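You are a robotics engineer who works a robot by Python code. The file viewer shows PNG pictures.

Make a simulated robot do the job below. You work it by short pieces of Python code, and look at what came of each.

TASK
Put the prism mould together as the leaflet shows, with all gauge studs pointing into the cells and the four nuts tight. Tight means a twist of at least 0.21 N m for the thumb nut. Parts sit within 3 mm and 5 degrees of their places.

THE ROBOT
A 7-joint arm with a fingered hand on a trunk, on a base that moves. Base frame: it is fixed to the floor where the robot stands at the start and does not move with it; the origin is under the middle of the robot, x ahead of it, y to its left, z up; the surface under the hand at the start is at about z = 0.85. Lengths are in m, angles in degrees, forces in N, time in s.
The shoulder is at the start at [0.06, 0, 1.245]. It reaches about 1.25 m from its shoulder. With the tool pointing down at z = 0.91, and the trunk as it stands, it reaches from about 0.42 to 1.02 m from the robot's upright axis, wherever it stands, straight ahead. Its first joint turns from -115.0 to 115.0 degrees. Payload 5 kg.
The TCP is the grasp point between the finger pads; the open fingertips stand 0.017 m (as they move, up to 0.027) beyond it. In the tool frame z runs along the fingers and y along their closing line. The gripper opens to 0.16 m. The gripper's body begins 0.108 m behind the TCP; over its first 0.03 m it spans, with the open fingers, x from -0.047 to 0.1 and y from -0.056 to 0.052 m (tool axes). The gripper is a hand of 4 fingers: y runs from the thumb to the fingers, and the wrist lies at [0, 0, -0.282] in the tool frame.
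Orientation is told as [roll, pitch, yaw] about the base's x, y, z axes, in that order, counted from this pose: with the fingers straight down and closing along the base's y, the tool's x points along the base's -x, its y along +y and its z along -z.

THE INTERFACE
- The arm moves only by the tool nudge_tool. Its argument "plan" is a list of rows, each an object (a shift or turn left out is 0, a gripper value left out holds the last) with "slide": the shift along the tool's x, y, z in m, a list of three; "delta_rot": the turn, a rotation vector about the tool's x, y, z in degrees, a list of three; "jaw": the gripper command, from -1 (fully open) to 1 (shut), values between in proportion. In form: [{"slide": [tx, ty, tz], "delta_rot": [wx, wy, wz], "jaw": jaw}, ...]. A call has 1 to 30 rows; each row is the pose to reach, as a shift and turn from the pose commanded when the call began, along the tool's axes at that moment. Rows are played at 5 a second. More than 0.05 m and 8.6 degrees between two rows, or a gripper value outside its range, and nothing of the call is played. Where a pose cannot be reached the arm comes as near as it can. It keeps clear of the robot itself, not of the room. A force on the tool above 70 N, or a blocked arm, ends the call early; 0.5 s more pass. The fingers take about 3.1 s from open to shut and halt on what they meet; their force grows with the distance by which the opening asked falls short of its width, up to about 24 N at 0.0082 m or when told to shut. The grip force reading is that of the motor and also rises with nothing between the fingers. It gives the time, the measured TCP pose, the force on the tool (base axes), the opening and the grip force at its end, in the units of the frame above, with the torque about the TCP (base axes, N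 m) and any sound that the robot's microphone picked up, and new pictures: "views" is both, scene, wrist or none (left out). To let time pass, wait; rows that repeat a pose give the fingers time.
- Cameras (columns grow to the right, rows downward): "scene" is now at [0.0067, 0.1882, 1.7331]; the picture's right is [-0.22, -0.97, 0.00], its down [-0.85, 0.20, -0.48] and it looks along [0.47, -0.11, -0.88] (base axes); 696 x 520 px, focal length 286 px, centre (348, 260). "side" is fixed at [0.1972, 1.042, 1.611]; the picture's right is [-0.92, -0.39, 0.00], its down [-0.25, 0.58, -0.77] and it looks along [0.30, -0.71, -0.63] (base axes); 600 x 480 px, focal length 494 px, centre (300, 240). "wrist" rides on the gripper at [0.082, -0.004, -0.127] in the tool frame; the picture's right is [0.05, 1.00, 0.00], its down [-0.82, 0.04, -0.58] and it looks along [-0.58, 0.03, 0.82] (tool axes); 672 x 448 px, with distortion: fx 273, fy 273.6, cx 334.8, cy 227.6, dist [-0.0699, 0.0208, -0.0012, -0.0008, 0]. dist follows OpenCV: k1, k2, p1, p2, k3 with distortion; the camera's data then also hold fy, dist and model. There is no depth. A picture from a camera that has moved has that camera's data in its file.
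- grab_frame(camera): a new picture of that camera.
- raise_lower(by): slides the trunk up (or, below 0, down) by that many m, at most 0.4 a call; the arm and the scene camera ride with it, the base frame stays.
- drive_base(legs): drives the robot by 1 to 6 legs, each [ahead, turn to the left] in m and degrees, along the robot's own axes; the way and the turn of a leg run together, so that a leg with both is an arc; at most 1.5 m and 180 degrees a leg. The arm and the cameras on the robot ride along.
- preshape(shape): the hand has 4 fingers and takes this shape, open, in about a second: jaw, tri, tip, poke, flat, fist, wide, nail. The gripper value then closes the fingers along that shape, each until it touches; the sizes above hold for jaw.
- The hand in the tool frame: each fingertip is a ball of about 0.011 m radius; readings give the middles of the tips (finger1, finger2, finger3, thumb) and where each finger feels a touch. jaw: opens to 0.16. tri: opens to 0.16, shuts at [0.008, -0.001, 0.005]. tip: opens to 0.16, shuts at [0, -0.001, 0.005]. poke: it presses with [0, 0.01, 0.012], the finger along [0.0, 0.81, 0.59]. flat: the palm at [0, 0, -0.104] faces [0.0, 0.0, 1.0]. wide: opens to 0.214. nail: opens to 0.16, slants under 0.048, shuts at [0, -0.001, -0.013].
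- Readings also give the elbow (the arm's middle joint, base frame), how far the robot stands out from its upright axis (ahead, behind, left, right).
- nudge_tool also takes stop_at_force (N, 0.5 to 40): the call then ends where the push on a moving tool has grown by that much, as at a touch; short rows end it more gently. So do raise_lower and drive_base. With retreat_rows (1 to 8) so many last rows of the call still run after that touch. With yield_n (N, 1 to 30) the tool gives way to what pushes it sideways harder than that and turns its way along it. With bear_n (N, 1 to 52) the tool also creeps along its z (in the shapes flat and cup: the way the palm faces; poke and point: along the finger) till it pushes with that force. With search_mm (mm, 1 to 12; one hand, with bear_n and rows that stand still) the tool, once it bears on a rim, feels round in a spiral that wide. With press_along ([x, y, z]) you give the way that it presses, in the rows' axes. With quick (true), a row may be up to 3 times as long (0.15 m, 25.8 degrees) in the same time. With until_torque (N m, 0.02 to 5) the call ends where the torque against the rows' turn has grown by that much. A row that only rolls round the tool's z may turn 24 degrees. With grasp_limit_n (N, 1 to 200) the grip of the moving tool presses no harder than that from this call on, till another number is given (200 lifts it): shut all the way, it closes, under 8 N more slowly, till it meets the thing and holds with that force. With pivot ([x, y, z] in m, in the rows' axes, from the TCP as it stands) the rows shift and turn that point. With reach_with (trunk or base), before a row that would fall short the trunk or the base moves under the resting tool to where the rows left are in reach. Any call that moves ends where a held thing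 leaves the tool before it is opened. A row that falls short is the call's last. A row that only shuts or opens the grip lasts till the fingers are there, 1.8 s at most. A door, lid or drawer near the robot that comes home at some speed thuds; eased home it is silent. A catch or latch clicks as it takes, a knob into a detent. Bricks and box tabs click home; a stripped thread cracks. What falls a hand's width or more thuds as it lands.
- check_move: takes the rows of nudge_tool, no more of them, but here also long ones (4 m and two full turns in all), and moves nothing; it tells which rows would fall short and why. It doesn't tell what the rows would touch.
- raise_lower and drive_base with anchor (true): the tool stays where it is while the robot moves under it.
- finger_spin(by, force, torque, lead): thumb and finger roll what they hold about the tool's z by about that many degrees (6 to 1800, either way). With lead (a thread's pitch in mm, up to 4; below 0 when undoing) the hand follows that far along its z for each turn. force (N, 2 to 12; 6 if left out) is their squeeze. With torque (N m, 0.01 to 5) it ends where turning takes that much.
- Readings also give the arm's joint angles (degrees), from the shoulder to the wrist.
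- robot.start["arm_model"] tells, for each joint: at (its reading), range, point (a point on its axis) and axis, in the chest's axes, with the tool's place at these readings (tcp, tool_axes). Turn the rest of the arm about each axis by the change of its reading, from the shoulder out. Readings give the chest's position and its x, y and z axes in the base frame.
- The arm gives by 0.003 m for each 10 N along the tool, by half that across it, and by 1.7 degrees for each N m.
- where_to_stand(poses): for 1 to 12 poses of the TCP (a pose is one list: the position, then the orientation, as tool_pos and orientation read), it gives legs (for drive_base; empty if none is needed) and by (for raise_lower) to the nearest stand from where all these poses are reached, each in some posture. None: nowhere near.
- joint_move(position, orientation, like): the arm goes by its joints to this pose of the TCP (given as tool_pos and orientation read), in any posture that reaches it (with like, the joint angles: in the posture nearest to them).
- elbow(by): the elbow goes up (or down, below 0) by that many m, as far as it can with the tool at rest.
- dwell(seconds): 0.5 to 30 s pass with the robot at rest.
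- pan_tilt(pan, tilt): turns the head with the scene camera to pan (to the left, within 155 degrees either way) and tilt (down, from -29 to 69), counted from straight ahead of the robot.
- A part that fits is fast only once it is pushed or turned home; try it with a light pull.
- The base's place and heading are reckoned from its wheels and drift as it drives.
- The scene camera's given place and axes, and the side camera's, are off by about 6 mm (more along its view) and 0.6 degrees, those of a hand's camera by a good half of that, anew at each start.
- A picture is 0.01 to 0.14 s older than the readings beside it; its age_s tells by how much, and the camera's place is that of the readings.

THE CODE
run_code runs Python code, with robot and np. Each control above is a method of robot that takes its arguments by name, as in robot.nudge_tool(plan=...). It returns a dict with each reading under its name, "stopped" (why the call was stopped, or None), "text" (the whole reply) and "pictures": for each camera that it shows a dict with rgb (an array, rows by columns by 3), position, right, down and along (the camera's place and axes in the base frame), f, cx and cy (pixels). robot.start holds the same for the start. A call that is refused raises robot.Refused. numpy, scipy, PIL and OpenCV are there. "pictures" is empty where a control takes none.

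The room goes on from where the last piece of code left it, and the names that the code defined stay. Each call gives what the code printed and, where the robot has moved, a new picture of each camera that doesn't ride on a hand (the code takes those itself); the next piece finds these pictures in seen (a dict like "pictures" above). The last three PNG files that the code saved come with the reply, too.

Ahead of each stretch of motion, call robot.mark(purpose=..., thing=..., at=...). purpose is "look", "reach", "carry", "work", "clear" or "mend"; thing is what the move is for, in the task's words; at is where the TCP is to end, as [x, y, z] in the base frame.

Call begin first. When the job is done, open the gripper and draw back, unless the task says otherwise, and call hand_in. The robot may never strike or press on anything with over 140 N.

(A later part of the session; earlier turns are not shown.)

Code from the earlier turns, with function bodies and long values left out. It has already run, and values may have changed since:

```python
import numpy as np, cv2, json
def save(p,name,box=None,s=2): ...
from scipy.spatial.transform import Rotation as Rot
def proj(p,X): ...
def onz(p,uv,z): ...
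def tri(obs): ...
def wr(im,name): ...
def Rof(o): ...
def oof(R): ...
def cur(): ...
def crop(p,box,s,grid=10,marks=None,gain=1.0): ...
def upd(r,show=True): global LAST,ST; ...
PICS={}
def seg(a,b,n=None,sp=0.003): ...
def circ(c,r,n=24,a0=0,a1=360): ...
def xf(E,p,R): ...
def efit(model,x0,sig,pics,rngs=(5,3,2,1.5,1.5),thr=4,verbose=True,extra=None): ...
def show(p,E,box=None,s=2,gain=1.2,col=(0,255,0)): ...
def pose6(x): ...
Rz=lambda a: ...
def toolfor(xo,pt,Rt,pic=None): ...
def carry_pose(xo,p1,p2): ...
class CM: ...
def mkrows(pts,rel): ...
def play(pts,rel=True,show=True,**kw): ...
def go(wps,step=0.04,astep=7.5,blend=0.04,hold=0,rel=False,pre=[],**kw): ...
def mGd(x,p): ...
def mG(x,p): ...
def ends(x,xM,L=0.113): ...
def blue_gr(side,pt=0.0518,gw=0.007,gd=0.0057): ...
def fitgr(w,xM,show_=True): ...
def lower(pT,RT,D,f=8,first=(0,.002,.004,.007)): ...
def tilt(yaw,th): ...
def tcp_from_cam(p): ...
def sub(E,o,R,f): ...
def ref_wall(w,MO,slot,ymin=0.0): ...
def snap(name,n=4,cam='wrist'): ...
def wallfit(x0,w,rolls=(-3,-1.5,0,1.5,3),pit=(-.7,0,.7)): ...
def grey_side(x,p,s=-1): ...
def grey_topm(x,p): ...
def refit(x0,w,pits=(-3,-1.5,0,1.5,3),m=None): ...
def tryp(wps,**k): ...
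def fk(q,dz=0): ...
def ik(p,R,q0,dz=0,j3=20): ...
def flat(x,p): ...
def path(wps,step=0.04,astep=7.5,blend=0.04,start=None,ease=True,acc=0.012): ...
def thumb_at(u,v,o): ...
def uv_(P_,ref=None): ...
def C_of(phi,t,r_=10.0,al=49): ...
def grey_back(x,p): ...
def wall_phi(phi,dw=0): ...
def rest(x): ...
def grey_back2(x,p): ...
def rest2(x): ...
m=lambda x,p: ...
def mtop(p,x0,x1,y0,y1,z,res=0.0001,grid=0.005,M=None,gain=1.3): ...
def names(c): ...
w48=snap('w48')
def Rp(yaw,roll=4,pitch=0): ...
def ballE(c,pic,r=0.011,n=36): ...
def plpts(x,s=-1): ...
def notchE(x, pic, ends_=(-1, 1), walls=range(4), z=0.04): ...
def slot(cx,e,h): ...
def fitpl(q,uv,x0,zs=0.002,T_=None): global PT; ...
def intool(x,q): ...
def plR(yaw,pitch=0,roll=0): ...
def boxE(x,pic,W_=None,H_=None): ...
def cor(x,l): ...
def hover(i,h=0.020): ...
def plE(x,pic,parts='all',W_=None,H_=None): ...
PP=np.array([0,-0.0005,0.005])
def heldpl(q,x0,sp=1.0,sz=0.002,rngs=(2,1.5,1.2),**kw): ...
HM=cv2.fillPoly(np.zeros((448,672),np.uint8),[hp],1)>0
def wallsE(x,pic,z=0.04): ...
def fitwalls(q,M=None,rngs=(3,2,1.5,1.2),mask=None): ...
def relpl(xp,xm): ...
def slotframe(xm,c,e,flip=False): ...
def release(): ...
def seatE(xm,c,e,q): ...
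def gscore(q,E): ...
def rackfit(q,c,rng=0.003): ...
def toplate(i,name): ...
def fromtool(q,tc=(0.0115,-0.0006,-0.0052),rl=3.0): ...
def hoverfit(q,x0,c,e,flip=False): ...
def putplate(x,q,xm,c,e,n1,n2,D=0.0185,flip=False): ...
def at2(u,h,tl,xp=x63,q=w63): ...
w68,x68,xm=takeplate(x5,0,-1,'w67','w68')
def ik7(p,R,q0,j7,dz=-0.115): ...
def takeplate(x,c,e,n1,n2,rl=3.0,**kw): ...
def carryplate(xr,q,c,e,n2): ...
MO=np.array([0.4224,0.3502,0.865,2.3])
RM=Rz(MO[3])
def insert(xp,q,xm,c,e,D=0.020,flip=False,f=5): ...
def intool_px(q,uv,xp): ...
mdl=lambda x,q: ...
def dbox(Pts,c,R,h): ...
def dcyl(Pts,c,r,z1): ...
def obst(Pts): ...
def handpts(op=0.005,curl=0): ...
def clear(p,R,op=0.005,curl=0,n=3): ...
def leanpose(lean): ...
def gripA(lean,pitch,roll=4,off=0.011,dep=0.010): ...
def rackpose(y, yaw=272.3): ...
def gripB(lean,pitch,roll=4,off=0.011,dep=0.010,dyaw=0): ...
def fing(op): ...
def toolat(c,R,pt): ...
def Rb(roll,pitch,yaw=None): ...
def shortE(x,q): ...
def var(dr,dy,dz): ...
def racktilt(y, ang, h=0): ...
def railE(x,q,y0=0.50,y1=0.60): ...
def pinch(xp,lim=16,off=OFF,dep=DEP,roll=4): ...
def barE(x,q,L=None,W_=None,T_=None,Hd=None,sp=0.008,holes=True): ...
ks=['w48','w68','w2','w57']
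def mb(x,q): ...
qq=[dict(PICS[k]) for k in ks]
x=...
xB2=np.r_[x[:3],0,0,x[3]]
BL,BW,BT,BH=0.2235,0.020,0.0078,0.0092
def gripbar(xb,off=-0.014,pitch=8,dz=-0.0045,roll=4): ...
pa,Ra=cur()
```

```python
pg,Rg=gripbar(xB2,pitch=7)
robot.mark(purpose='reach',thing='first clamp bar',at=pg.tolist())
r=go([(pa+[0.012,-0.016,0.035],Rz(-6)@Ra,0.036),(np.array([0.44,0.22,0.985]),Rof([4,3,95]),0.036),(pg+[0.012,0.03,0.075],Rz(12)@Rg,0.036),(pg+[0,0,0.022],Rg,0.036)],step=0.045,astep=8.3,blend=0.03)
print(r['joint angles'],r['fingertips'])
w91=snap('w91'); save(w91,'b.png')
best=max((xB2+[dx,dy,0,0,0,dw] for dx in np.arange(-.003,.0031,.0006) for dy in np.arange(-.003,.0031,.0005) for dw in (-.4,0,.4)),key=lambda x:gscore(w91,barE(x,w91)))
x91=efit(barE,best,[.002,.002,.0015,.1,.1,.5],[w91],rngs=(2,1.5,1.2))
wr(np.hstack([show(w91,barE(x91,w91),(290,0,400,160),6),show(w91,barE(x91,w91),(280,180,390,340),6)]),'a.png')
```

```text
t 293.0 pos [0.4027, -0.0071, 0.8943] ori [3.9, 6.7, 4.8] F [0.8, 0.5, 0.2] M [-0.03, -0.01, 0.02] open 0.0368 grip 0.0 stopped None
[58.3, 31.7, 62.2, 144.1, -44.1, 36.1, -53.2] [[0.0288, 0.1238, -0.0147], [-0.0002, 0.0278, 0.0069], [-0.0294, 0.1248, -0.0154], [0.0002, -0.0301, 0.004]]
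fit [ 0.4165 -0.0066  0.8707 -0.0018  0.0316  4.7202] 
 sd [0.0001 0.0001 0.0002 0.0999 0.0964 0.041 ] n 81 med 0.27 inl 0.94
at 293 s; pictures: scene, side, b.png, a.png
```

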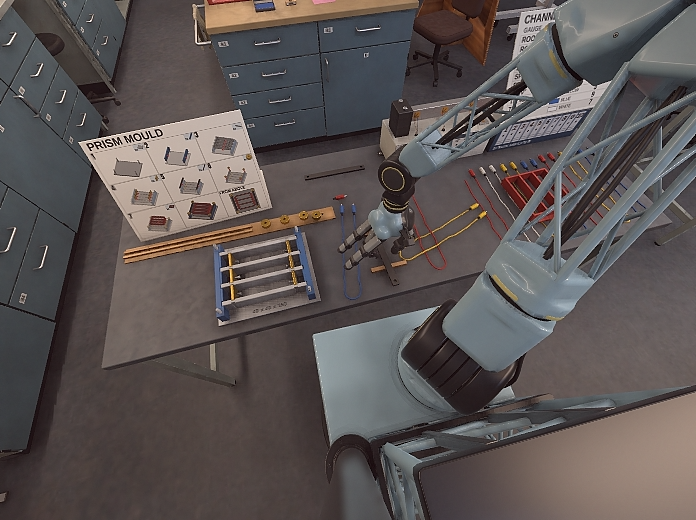

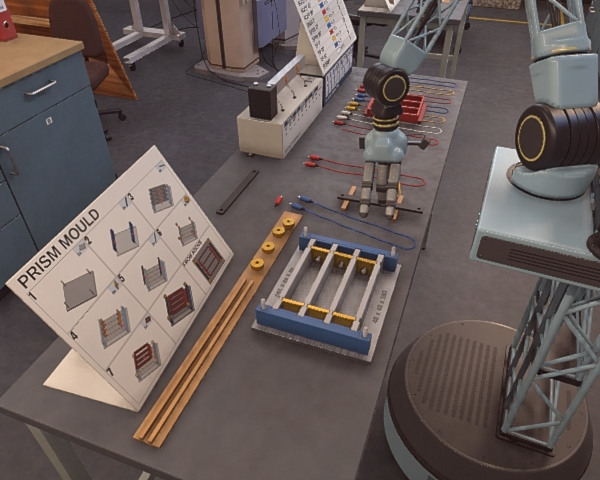

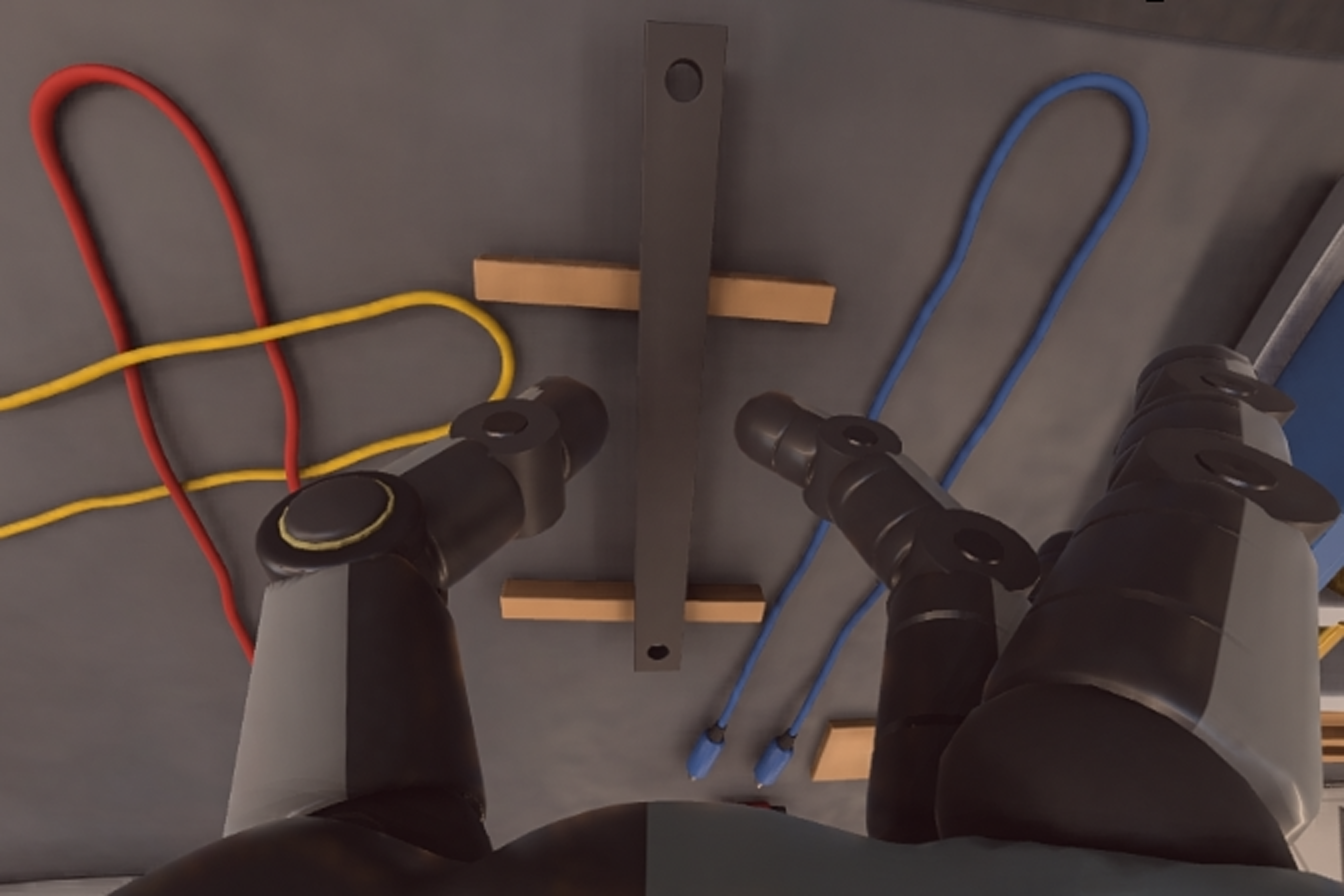

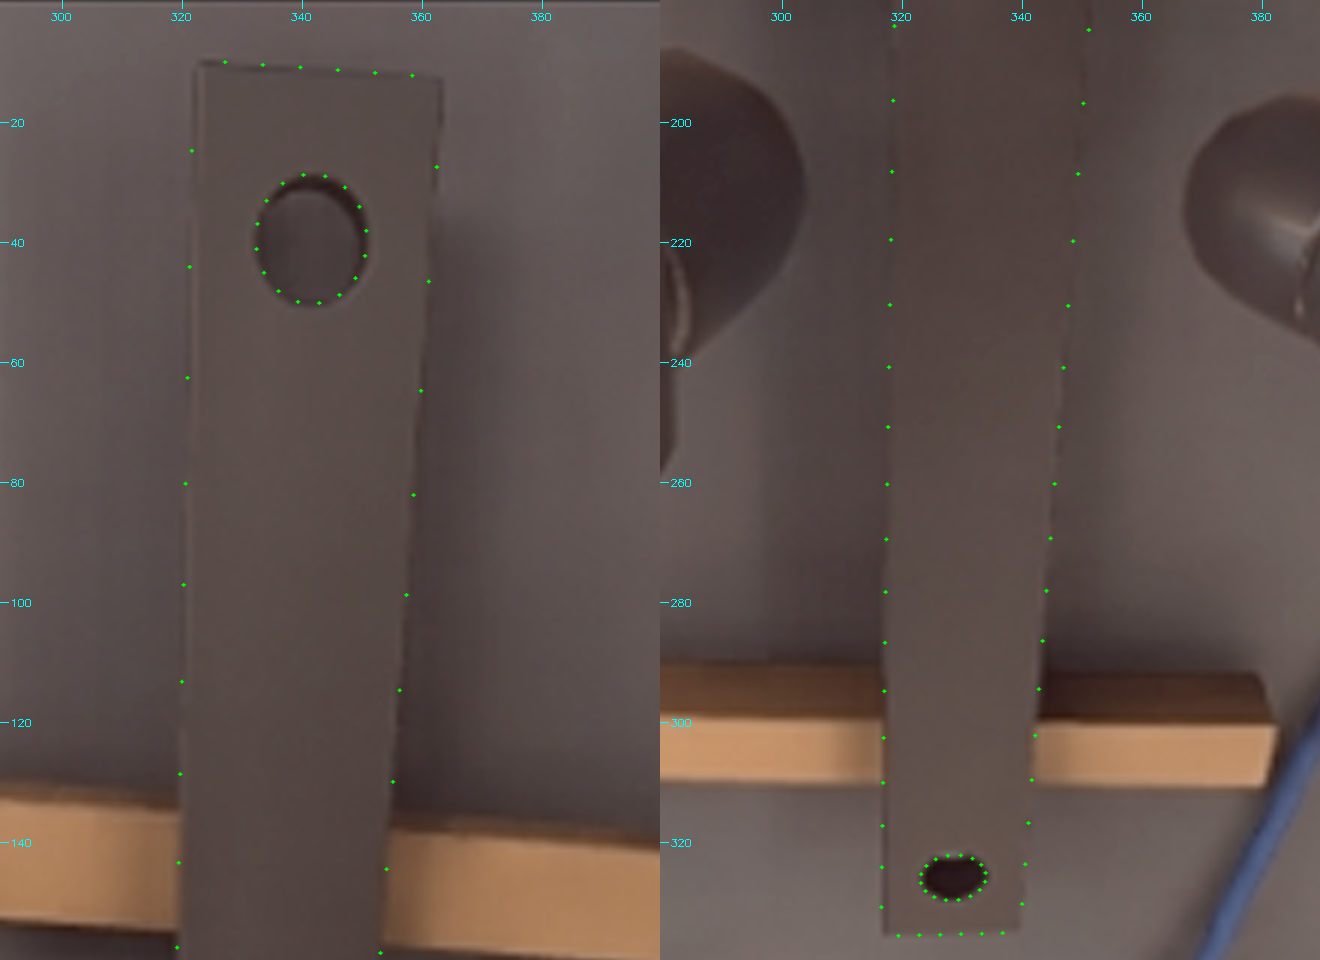

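```python
pg,Rg=gripbar(x91,off=-0.0125,pitch=7,dz=-0.0042); pa,Ra=cur(); d=pa[2]-pg[2]
r=play([(pg+[0,0,d*s],Rg) for s in (0.8,0.42,0.12,0)]+[(pg,Rg,0.0)],grasp_limit_n=22); print(r['fingertips'],r.get('touch'))
w92=snap('w92'); x92=efit(barE,x91,[.002,.002,.0015,1,.3,.5],[w92],rngs=(3,2,1.5,1.2))
def bartool(x,q):
    po,Ro=pose6(x); tp=q['tips']@q['Rt'].T+q['tcp']; print('tips in bar',((tp[[1,3]]-po)@Ro*1000).round(1).tolist(),'bar rot in tool',Rot.from_matrix(np.diag([-1.,1,-1])@q['Rt'].T@Ro).as_euler('xyz',degrees=True).round(2))
bartool(x92,w92)
wr(np.hstack([show(w92,barE(x92,w92),(290,0,400,160),6),show(w92,barE(x92,w92),(280,185,390,345+20),6*160/180)]),'a.png')
```

```text
t 295.6 pos [0.4044, -0.0069, 0.8714] ori [4.1, 7.3, 4.9] F [0.2, -0.5, -0.4] M [0.0, -0.02, -0.01] open 0.0169 grip 22.2 stopped None
[[0.0302, 0.1192, -0.0101], [0.0004, 0.0176, 0.0059], [-0.0302, 0.1199, -0.011], [-0.0004, -0.0193, 0.0027]] [None, [0.0001, 0.0109, 0.0051], None, [0.0007, -0.0096, 0.0032]]
fit [ 0.4165 -0.0072  0.8702  0.0379  0.0632  4.7587] 
 sd [0.0001 0.0001 0.0003 0.8628 0.2181 0.0423] n 78 med 0.23 inl 0.95
tips in bar [[-13.2, 18.5, -3.6], [-12.3, -18.6, -3.1]] bar rot in tool [-4.02 -7.23  0.45]
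at 296 s; pictures: scene, side, a.png
```

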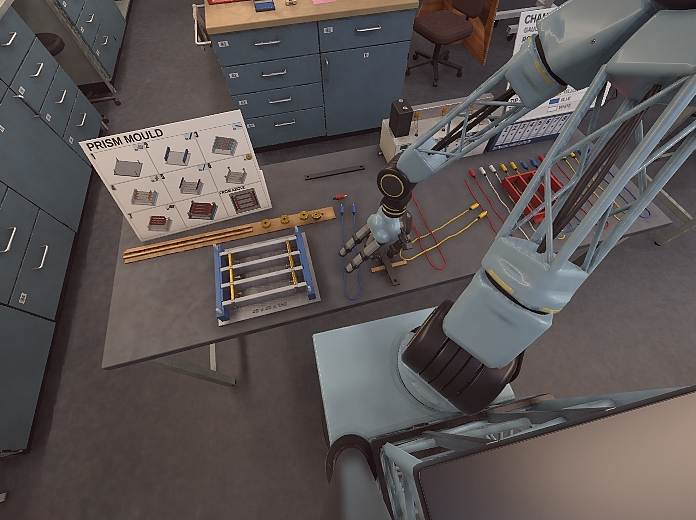

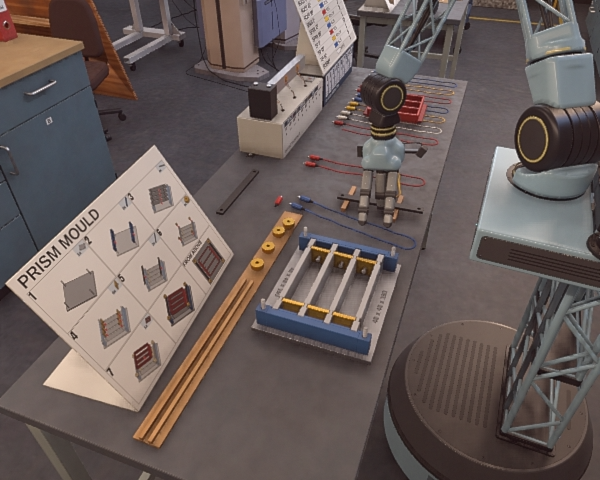

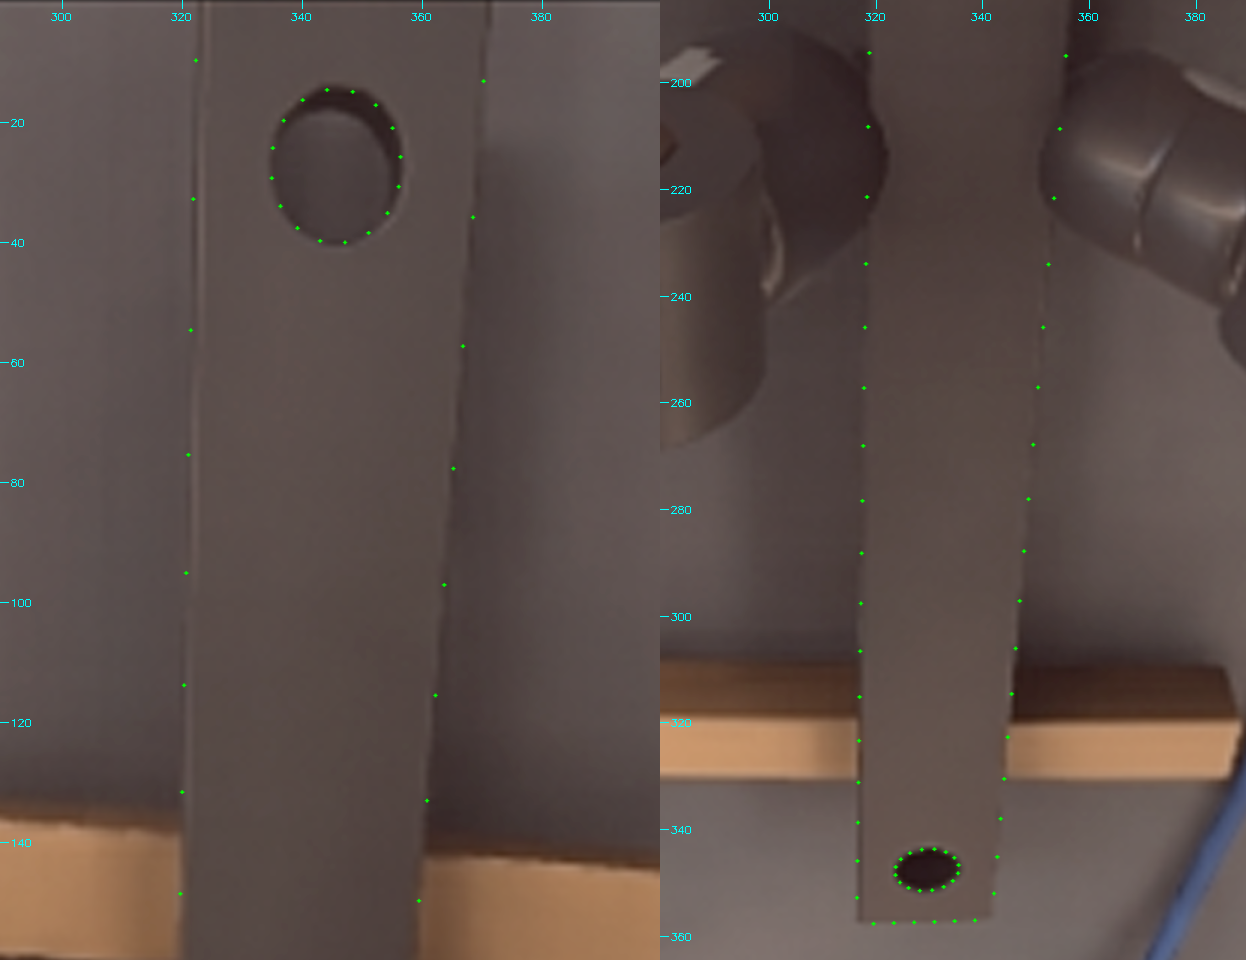

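```python
q=w92; tp=q['tips']@q['Rt'].T+q['tcp']
E=np.vstack([ballE(tp[1],q,0.010),ballE(tp[3],q,0.011),barE(x92,q,sp=0.003)])
a=crop(q,(285,180,390,245),13,grid=10,gain=2.0); b=show(q,E,(285,180,390,245),13,gain=2.0)
wr(np.vstack([a,b]),'a.png')
q=w91; tp=q['tips']@q['Rt'].T+q['tcp']
E=np.vstack([ballE(tp[1],q,0.010),ballE(tp[3],q,0.011)])
wr(show(q,E,(260,180,410,245),9,gain=2.0),'b.png')
```

```text
at 296 s; pictures: a.png, b.png
```

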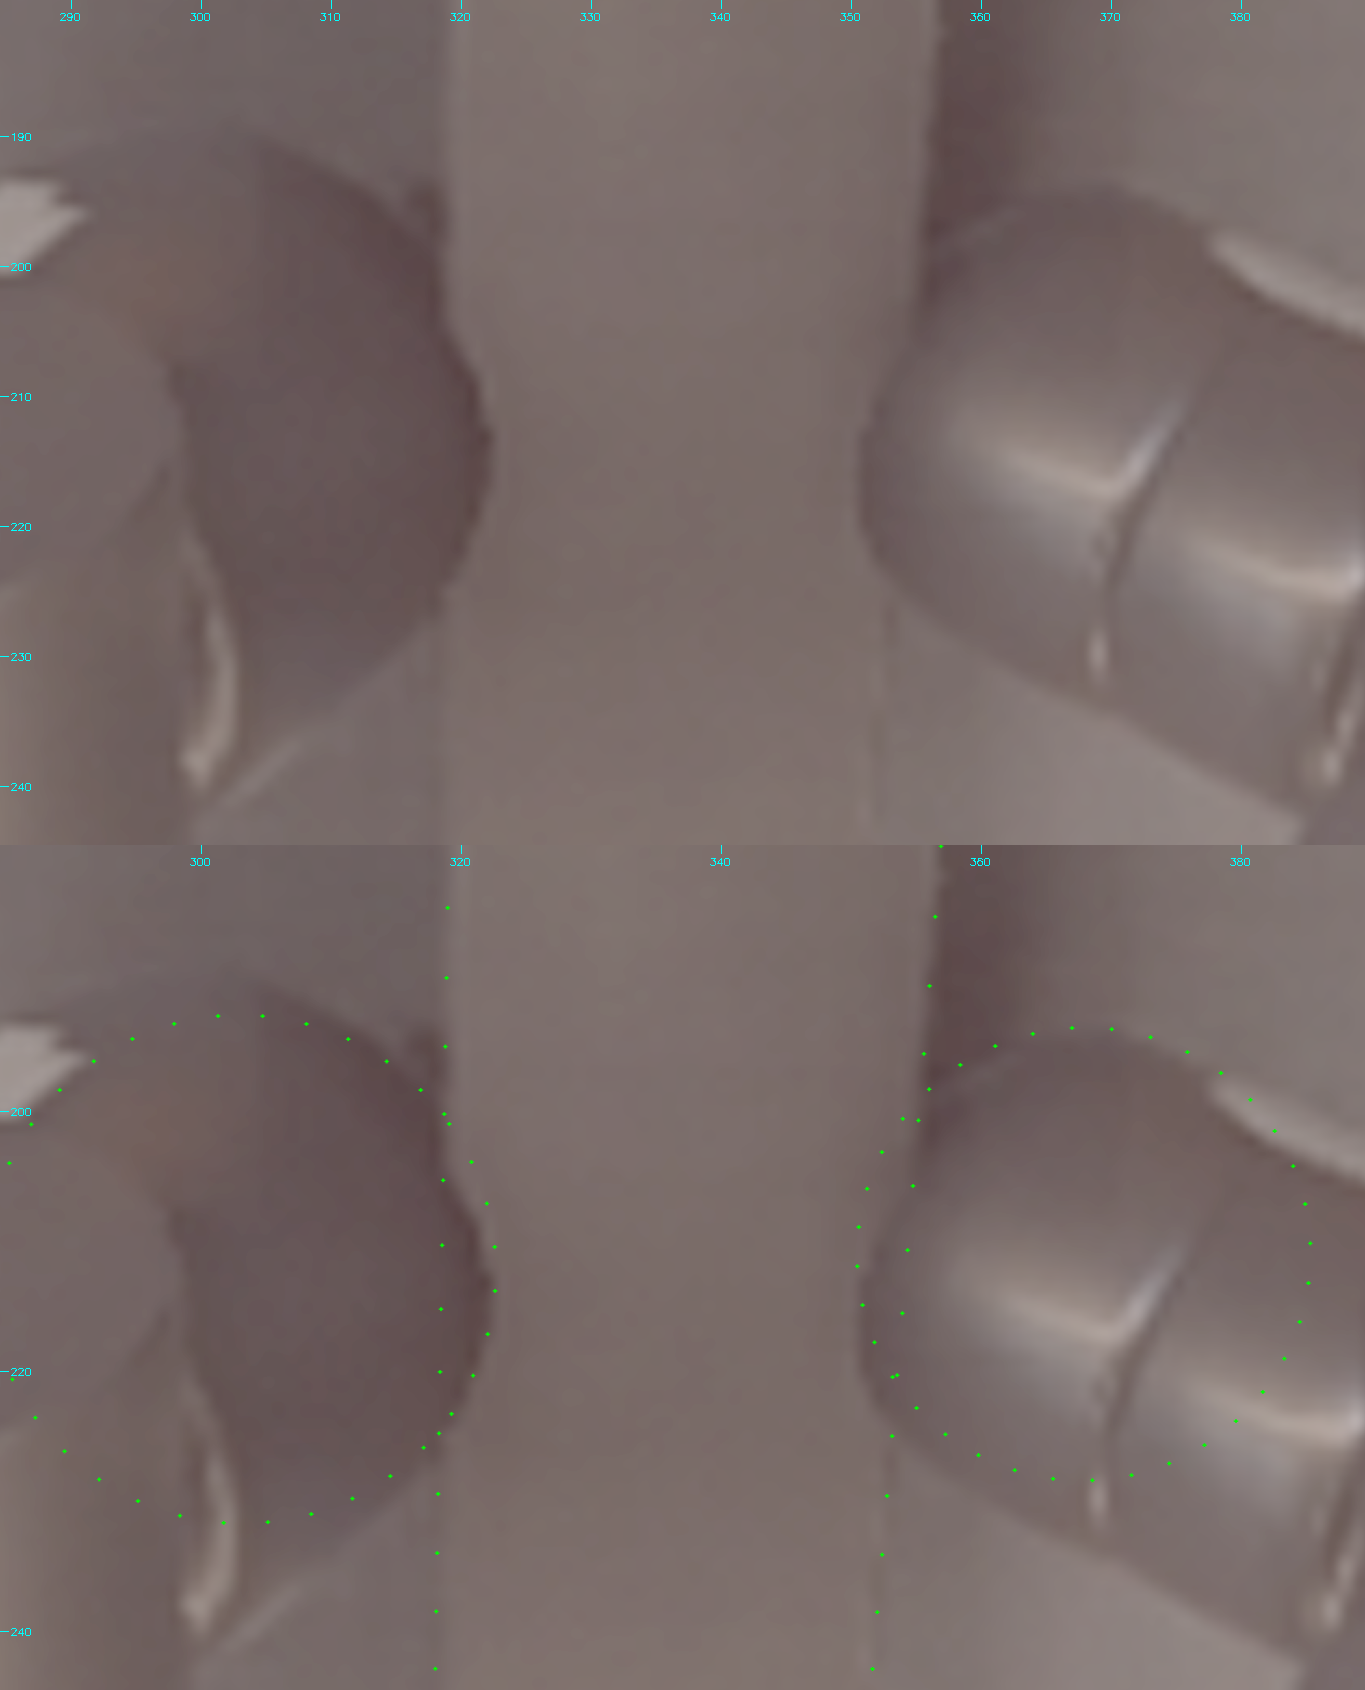

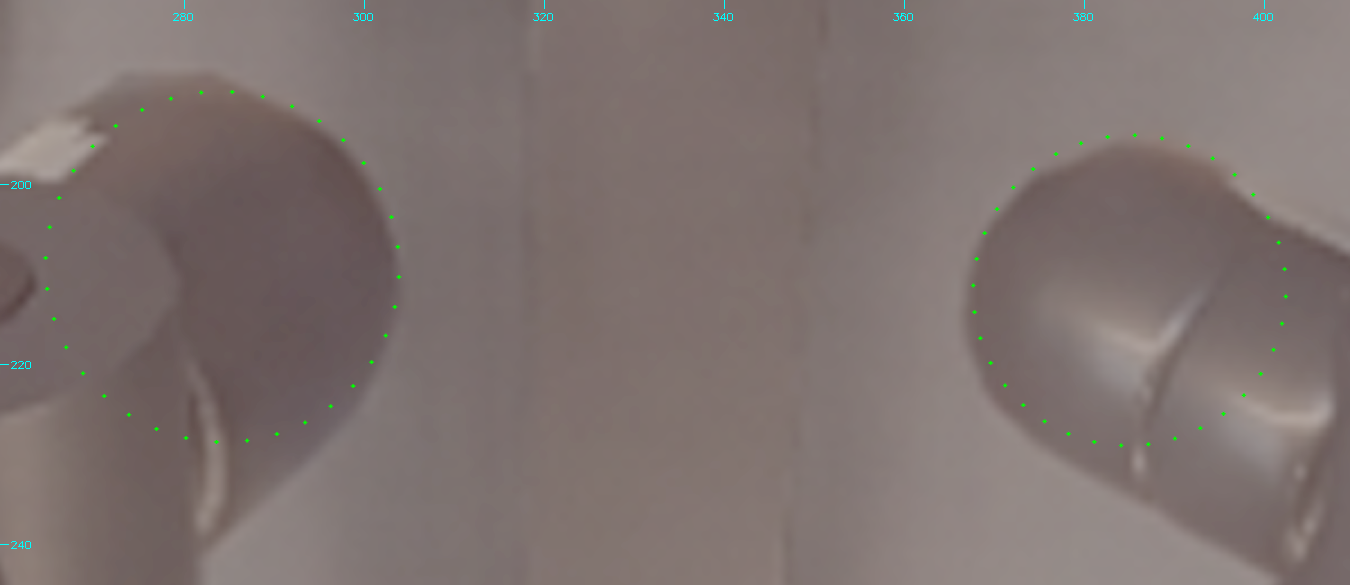

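```python
pa,Ra=cur()
robot.mark(purpose='carry',thing='first clamp bar',at=(MO[:3]+RM@[-0.0125,-0.118,0.055]).tolist())
r=play([(pa+[0,0,h],Ra) for h in (0.002,0.006,0.012,0.018)]); print(r['fingertips'],r.get('touch'))
w93=snap('w93'); x93=efit(barE,carry_pose(x92,w92,w93),[.001,.001,.0005,1,3,.5],[w93],rngs=(4,3,2,1.5,1.2)); bartool(x93,w93)
wr(np.hstack([show(w93,barE(x93,w93),(290,0,400,160),6),show(w93,barE(x93,w93),(280,185,390,345+20),6*160/180)]),'a.png')
```

```text
t 297.5 pos [0.4032, -0.0059, 0.8908] ori [4.0, 7.4, 5.0] F [-0.4, 0.3, -2.7] M [0.01, 0.07, 0.0] open 0.017 grip 22.0 stopped None
[[0.0298, 0.0959, 0.004], [0.0004, 0.0176, 0.0059], [-0.0299, 0.0976, 0.0035], [-0.0004, -0.0193, 0.0027]] [None, [-0.0002, 0.0108, 0.0052], None, [-0.0005, -0.0087, 0.004]]
fit [ 0.4164 -0.0057  0.8891  0.1326  2.4042  4.6348] 
 sd [0.0002 0.0001 0.0004 0.9662 0.2875 0.0533] n 59 med 0.31 inl 0.75
tips in bar [[-13.7, 18.4, -4.7], [-12.7, -18.6, -4.0]] bar rot in tool [-3.83 -5.01  0.15]
at 298 s; pictures: scene, side, a.png
```

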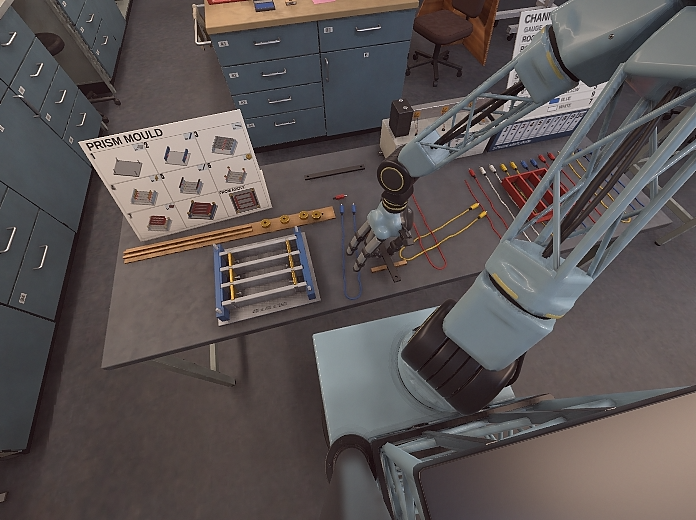

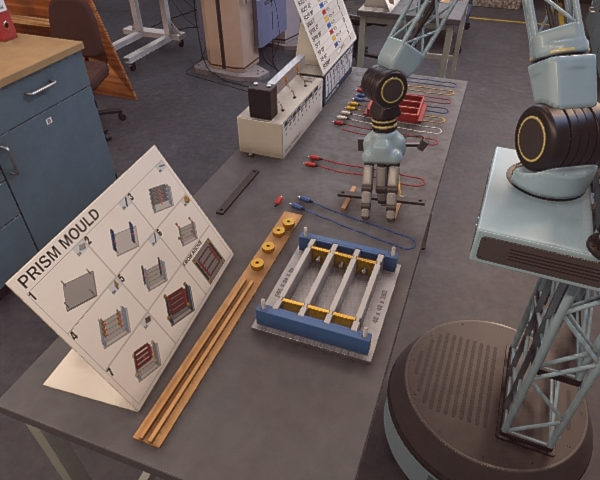

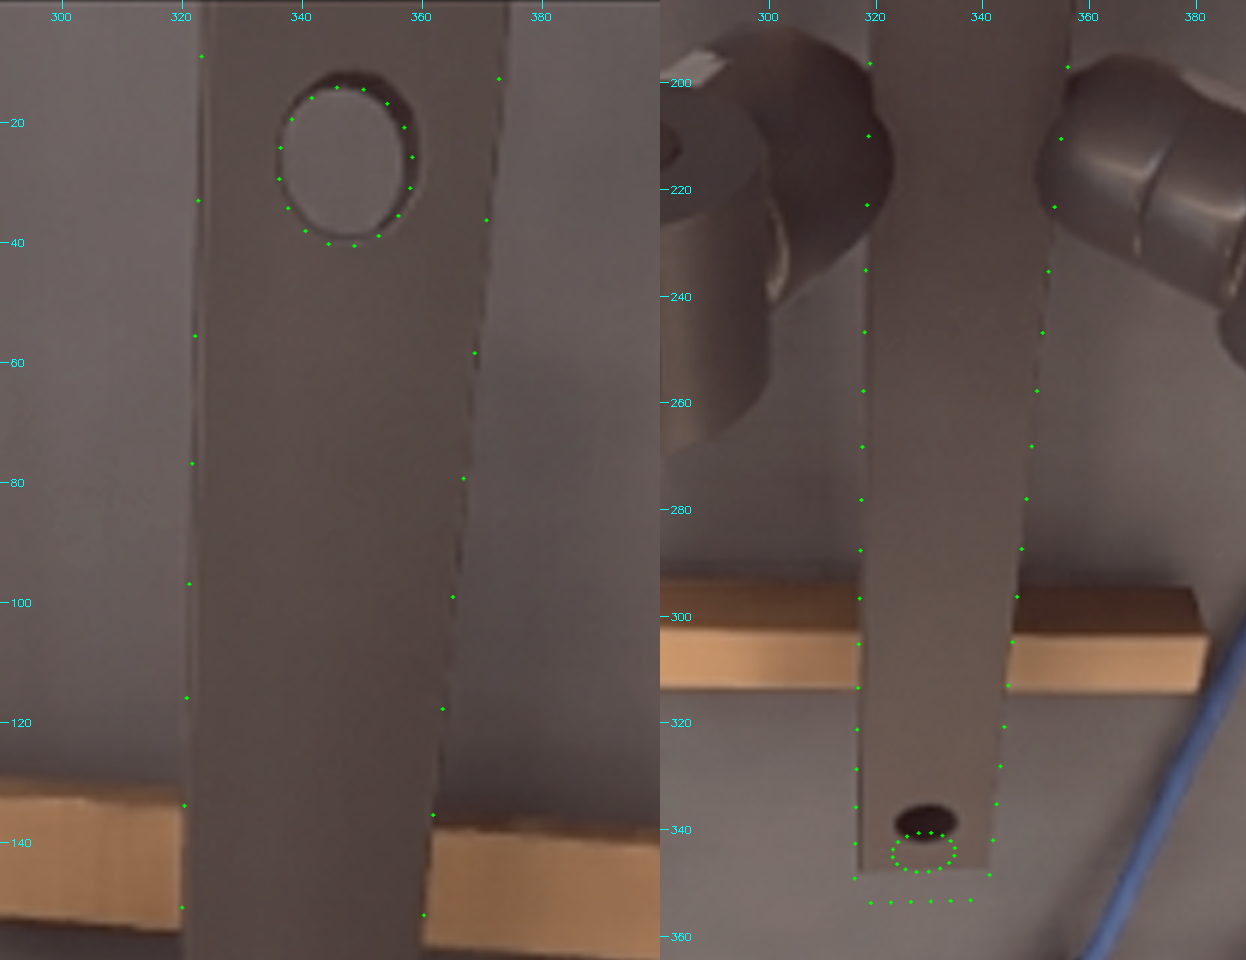

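```python
def barsearch(q,x0,piv,dps=np.arange(-6,8.1,0.25),dws=(-.6,-.3,0,.3,.6),dzs=(0,)):
    po,Ro=pose6(x0); c=po+Ro@piv
    def var(dp,dw,dz):
        R2=Ro@Rot.from_euler('yz',[dp,dw],degrees=True).as_matrix(); return np.r_[c+[0,0,dz]-R2@piv,Rot.from_matrix(R2).as_euler('xyz',degrees=True)]
    x=max((var(dp,dw,dz) for dp in dps for dw in dws for dz in dzs),key=lambda x:gscore(q,barE(x,q,sp=0.02)))
    x=efit(barE,x,[.001,.001,.001,1,1,.5],[q],rngs=(2,1.5,1.2)); bartool(x,q); return x
PIV=np.array([-0.0128,0,-0.0035])
x93=barsearch(w93,carry_pose(x92,w92,w93),PIV)
r=upd(robot.dwell(seconds=1.0))
w94=snap('w94'); x94=barsearch(w94,x93,PIV)
wr(np.hstack([show(w94,barE(x94,w94),(290,0,400,160),6),show(w94,barE(x94,w94),(280,185,390,345+20),6*160/180)]),'a.png')
```

```text
fit [ 0.4159 -0.0057  0.8885  0.0933  4.6645  4.7771] 
 sd [0.0001 0.0001 0.0004 0.8736 0.2304 0.0426] n 79 med 0.17 inl 0.95
tips in bar [[-13.0, 18.3, -4.6], [-12.1, -18.7, -3.9]] bar rot in tool [-3.88 -2.75  0.13]
t 298.5 pos [0.4032, -0.0061, 0.8909] ori [4.0, 7.4, 5.0] F [0.0, -0.5, -3.0] M [0.01, 0.04, -0.03] open 0.017 grip 21.6 stopped None
fit [ 0.4159 -0.0058  0.8886  0.2402  4.7829  4.7943] 
 sd [0.0001 0.0001 0.0004 0.8577 0.225  0.0408] n 78 med 0.17 inl 0.96
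tips in bar [[-13.0, 18.4, -4.8], [-12.1, -18.7, -4.0]] bar rot in tool [-3.74 -2.62  0.14]
at 299 s; pictures: scene, side, a.png
```

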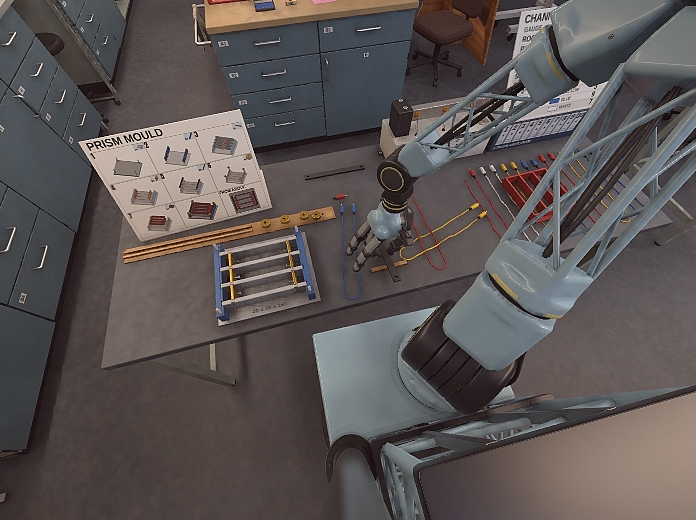

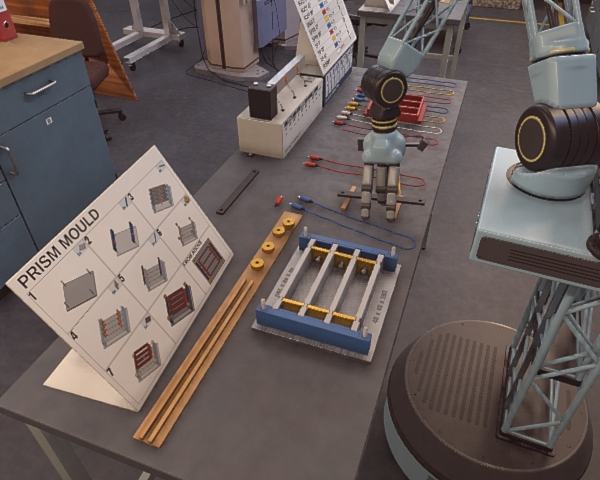

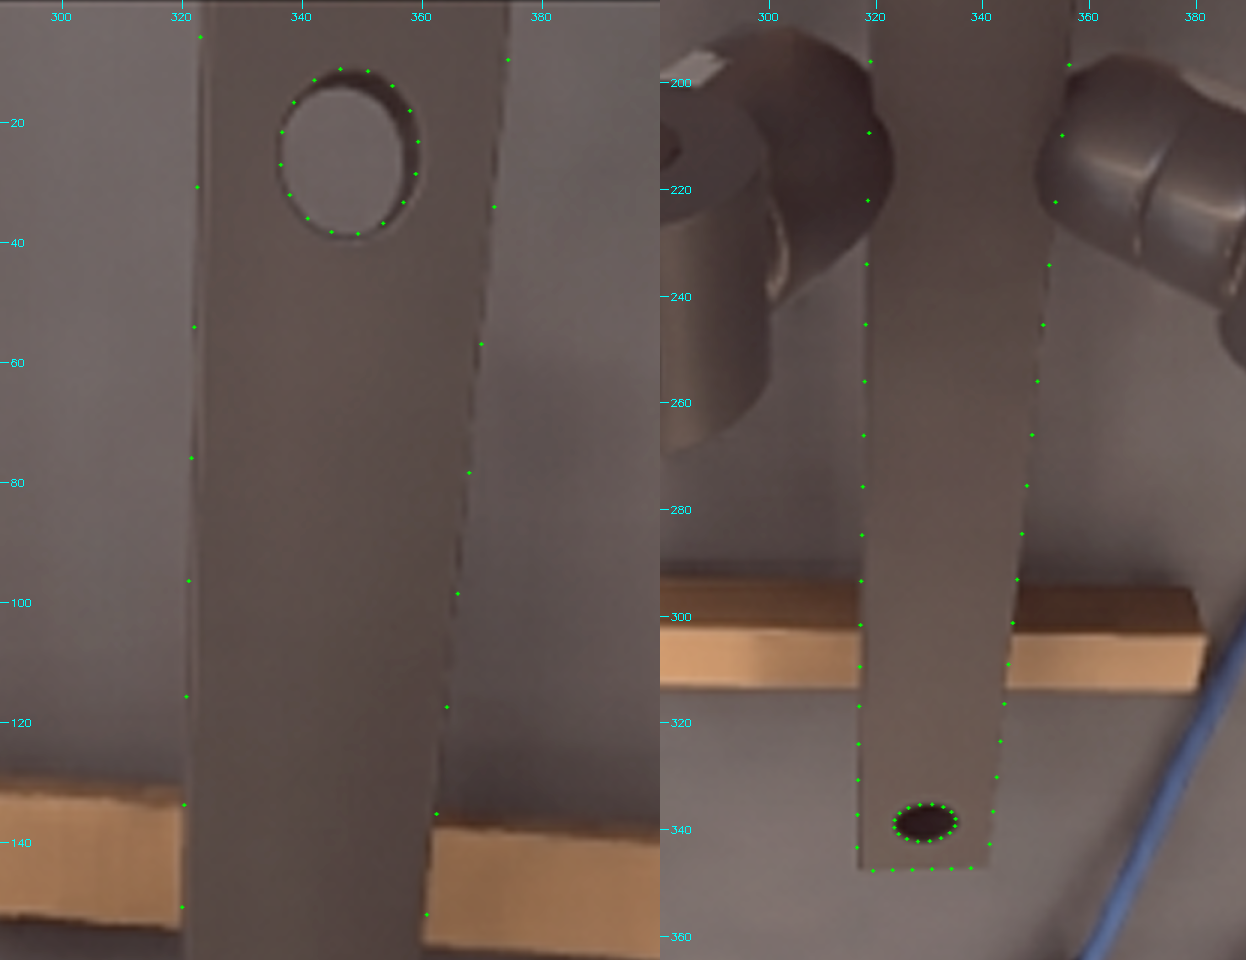

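```python
MO=np.array([0.4228,0.3480,0.8648,2.3]); RM=Rz(MO[3])
def barat(near,yaw,pitch):
    # near = middle of the near hole on the underside
    R=plR(yaw,pitch); return np.array(near)-R@[-0.1,0,-BT],R
def stud(a,b,M=None):
    M=MO if M is None else M
    return M[:3]+Rz(M[3])@[a*0.1,b*0.118,0.062]
pT,RT=toolfor(x94,*barat(stud(-1,-1)+[0,0,0.005],MO[3],-1.8),w94); print(pT,oof(RT))
pa,Ra=cur()
r=go([(pa+[0.006,0.02,0.06],Ra),(pT+[0,-0.03,0.014],RT),(pT,RT)],step=0.03,astep=5,blend=0.03); print(r['joint angles'],r['fingertips'],r.get('touch'))
w95=snap('w95'); save(w95,'b.png'); x95=barsearch(w95,carry_pose(x94,w94,w95),PIV,dps=np.arange(-2,4.1,.25))
wr(np.hstack([show(w95,barE(x95,w95),(290,0,400,160),6),show(w95,barE(x95,w95),(280,185,390,345+20),6*160/180)]),'a.png')
```

```text
[0.4149 0.23   0.9423] [3.7401 0.8212 2.3302]
t 301.4 pos [0.4146, 0.2295, 0.9428] ori [3.6, 1.0, 2.4] F [-0.2, 0.3, -3.2] M [0.04, 0.05, -0.01] open 0.017 grip 22.1 stopped None
[24.8, 25.7, 63.1, 137.7, -35.9, 34.1, -26.0] [[0.0298, 0.0959, 0.004], [0.0004, 0.0176, 0.0059], [-0.0299, 0.0976, 0.0035], [-0.0004, -0.0193, 0.0027]] [None, [0.0001, 0.0109, 0.0044], None, [-0.0001, -0.0104, 0.0034]]
fit [ 0.4279  0.2295  0.9419 -0.3317  2.1096  2.3792] 
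 sd [0.0001 0.0001 0.0004 0.8737 0.2094 0.0396] n 84 med 0.18 inl 0.89
tips in bar [[-12.9, 18.3, -4.5], [-12.1, -18.7, -3.8]] bar rot in tool [-4.    1.14 -0.09]
at 301 s; pictures: scene, side, b.png, a.png
```

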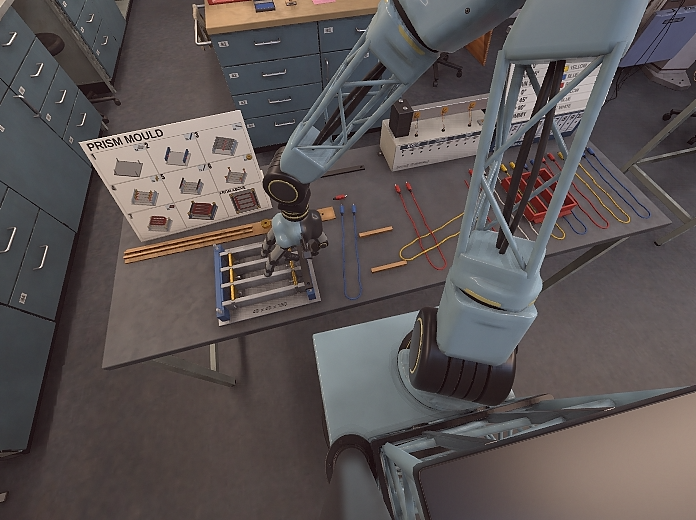

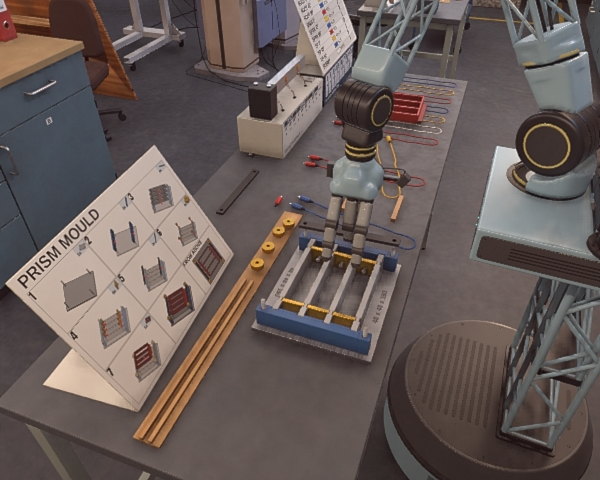

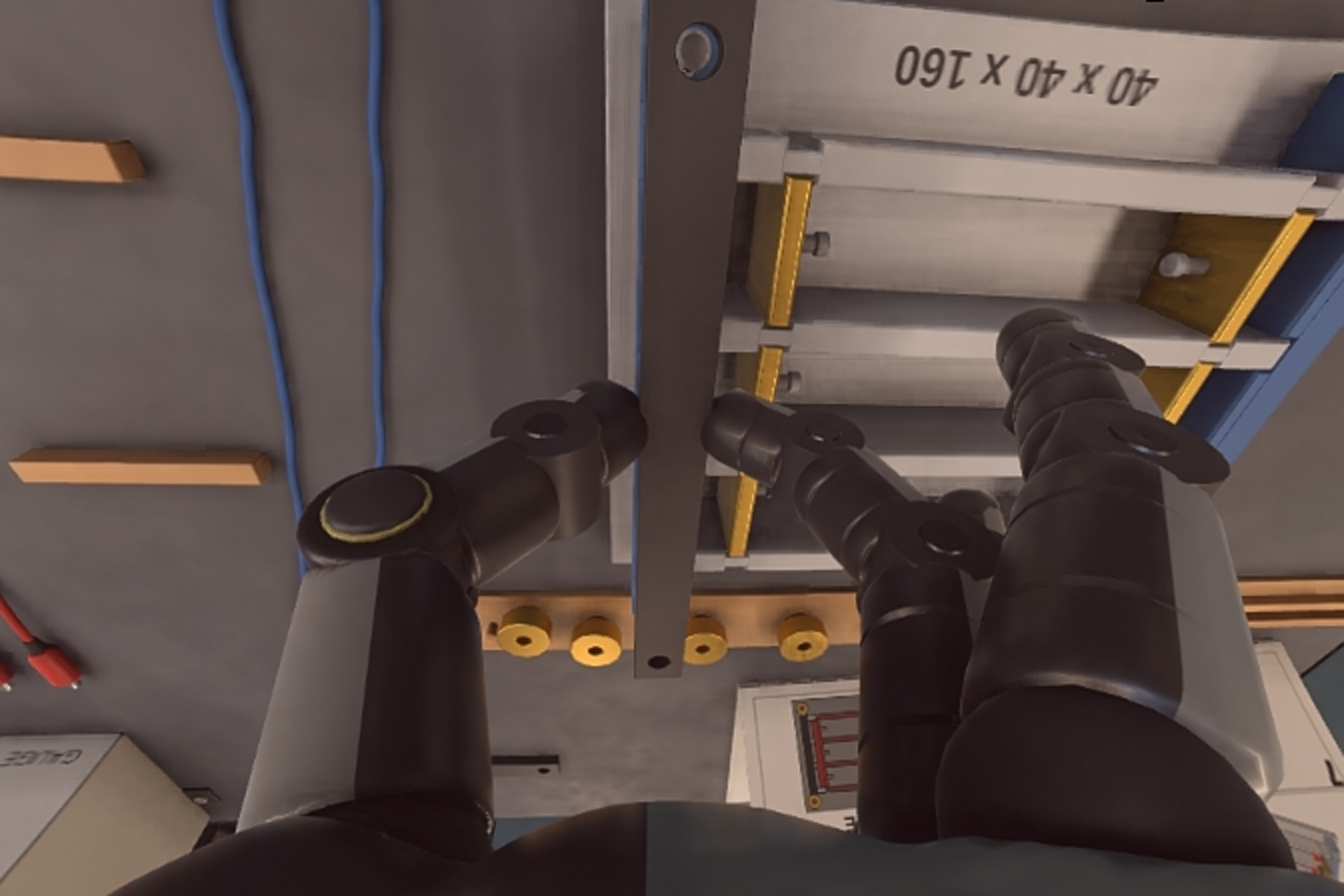

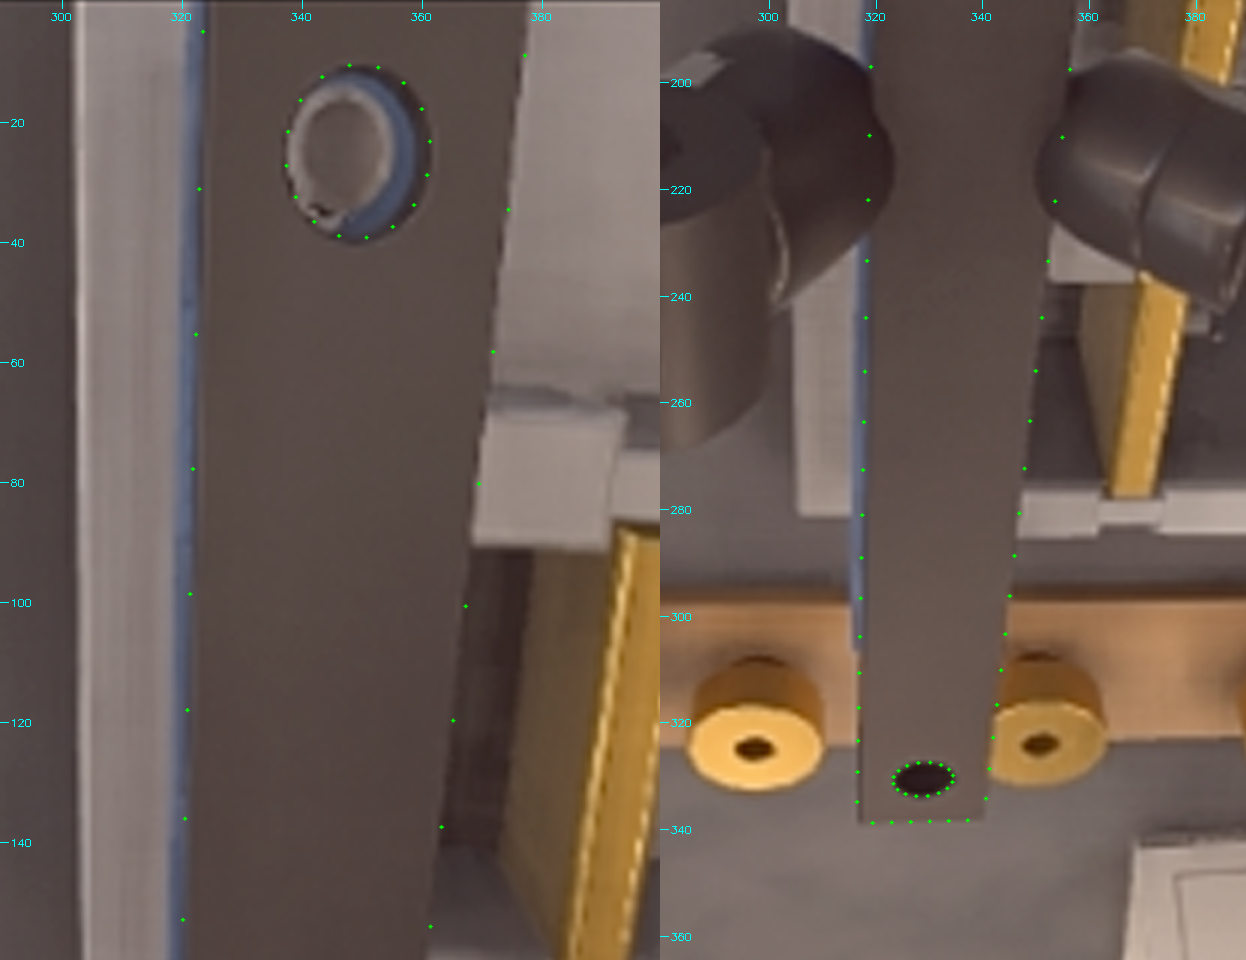

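```python
HB=HM|(cv2.fillPoly(np.zeros((448,672),np.uint8),[np.array([(315,0),(382,0),(345,345),(313,345)])],1)>0)
xm=fitwalls(w95,mask=HB)
def edgeE(x,q):
    return xf(seg([-.085,x[0],-0.0005],[.0,x[0],-0.0005],sp=.003).tolist()+seg([.075,x[0],-0.0005],[.112,x[0],-0.0005],sp=.003).tolist() if False else np.vstack([seg([-.085,x[0],-0.0005],[.0,x[0],-0.0005],sp=.003),seg([.095,x[0],-0.0005],[.115,x[0],-0.0005],sp=.003)]),xm[:3],Rz(x[1]))
b0=max((np.array([y,2.3]) for y in np.arange(-.146,-.134,.0003)),key=lambda x:gscore(w95,edgeE(x,w95))); xe=efit(edgeE,b0,[.002,.5],[w95],rngs=(2,1.5))
def studtop(x,q): return np.vstack([circ(x,0.003,16),circ(x-[0,0,0.001],0.004,10,-30,150)])
s0=onz(w95,(346.7,24.4),xm[2]+0.062); s1=efit(studtop,s0,[.001,.001,.0002],[w95],rngs=(1.5,1.2)); print(s0,'model stud',stud(-1,-1,xm))
print('near hole',cor(x95,[-.1,0,-BT]),'far hole',cor(x95,[.1,0,-BT]),'far stud',s1+Rz(xe[1])@[.2,0,0])
wr(np.hstack([show(w95,np.vstack([studtop(s1,w95),edgeE(xe,w95)]),(295,0,375,60),10),crop(w95,(295,0,375,60),10)]),'a.png'); wr(show(w95,np.vstack([wallsE(xm,w95),edgeE(xe,w95)]),(280,0,672,320),3),'b.png')
```

```text
fit [ 0.423   0.3486  0.8643  2.3818  0.0184 -0.026  -0.0001  0.0004  0.0001 -0.0004 -0.      0.0004 -0.0004  0.0001] 
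 sd [0.0003 0.0003 0.0003 0.0404 0.0865 0.0956 0.0003 0.0002 0.0003 0.0004 0.0003 0.0003 0.0004 0.0004] n 145 med 0.33 inl 0.66
fit [-0.1407  2.3865] 
 sd [0.0001 0.0871] n 34 med 0.17 inl 1.0
fit [0.3269 0.2259 0.9263] 
 sd [0.0001 0.0001 0.0002] n 22 med 0.14 inl 1.0
[0.3268 0.2261 0.9263] model stud [0.3279 0.2266 0.9263]
near hole [0.3277 0.2253 0.9378] far hole [0.5274 0.2336 0.9305] far stud [0.5267 0.2343 0.9263]
at 301 s; pictures: a.png, b.png
```

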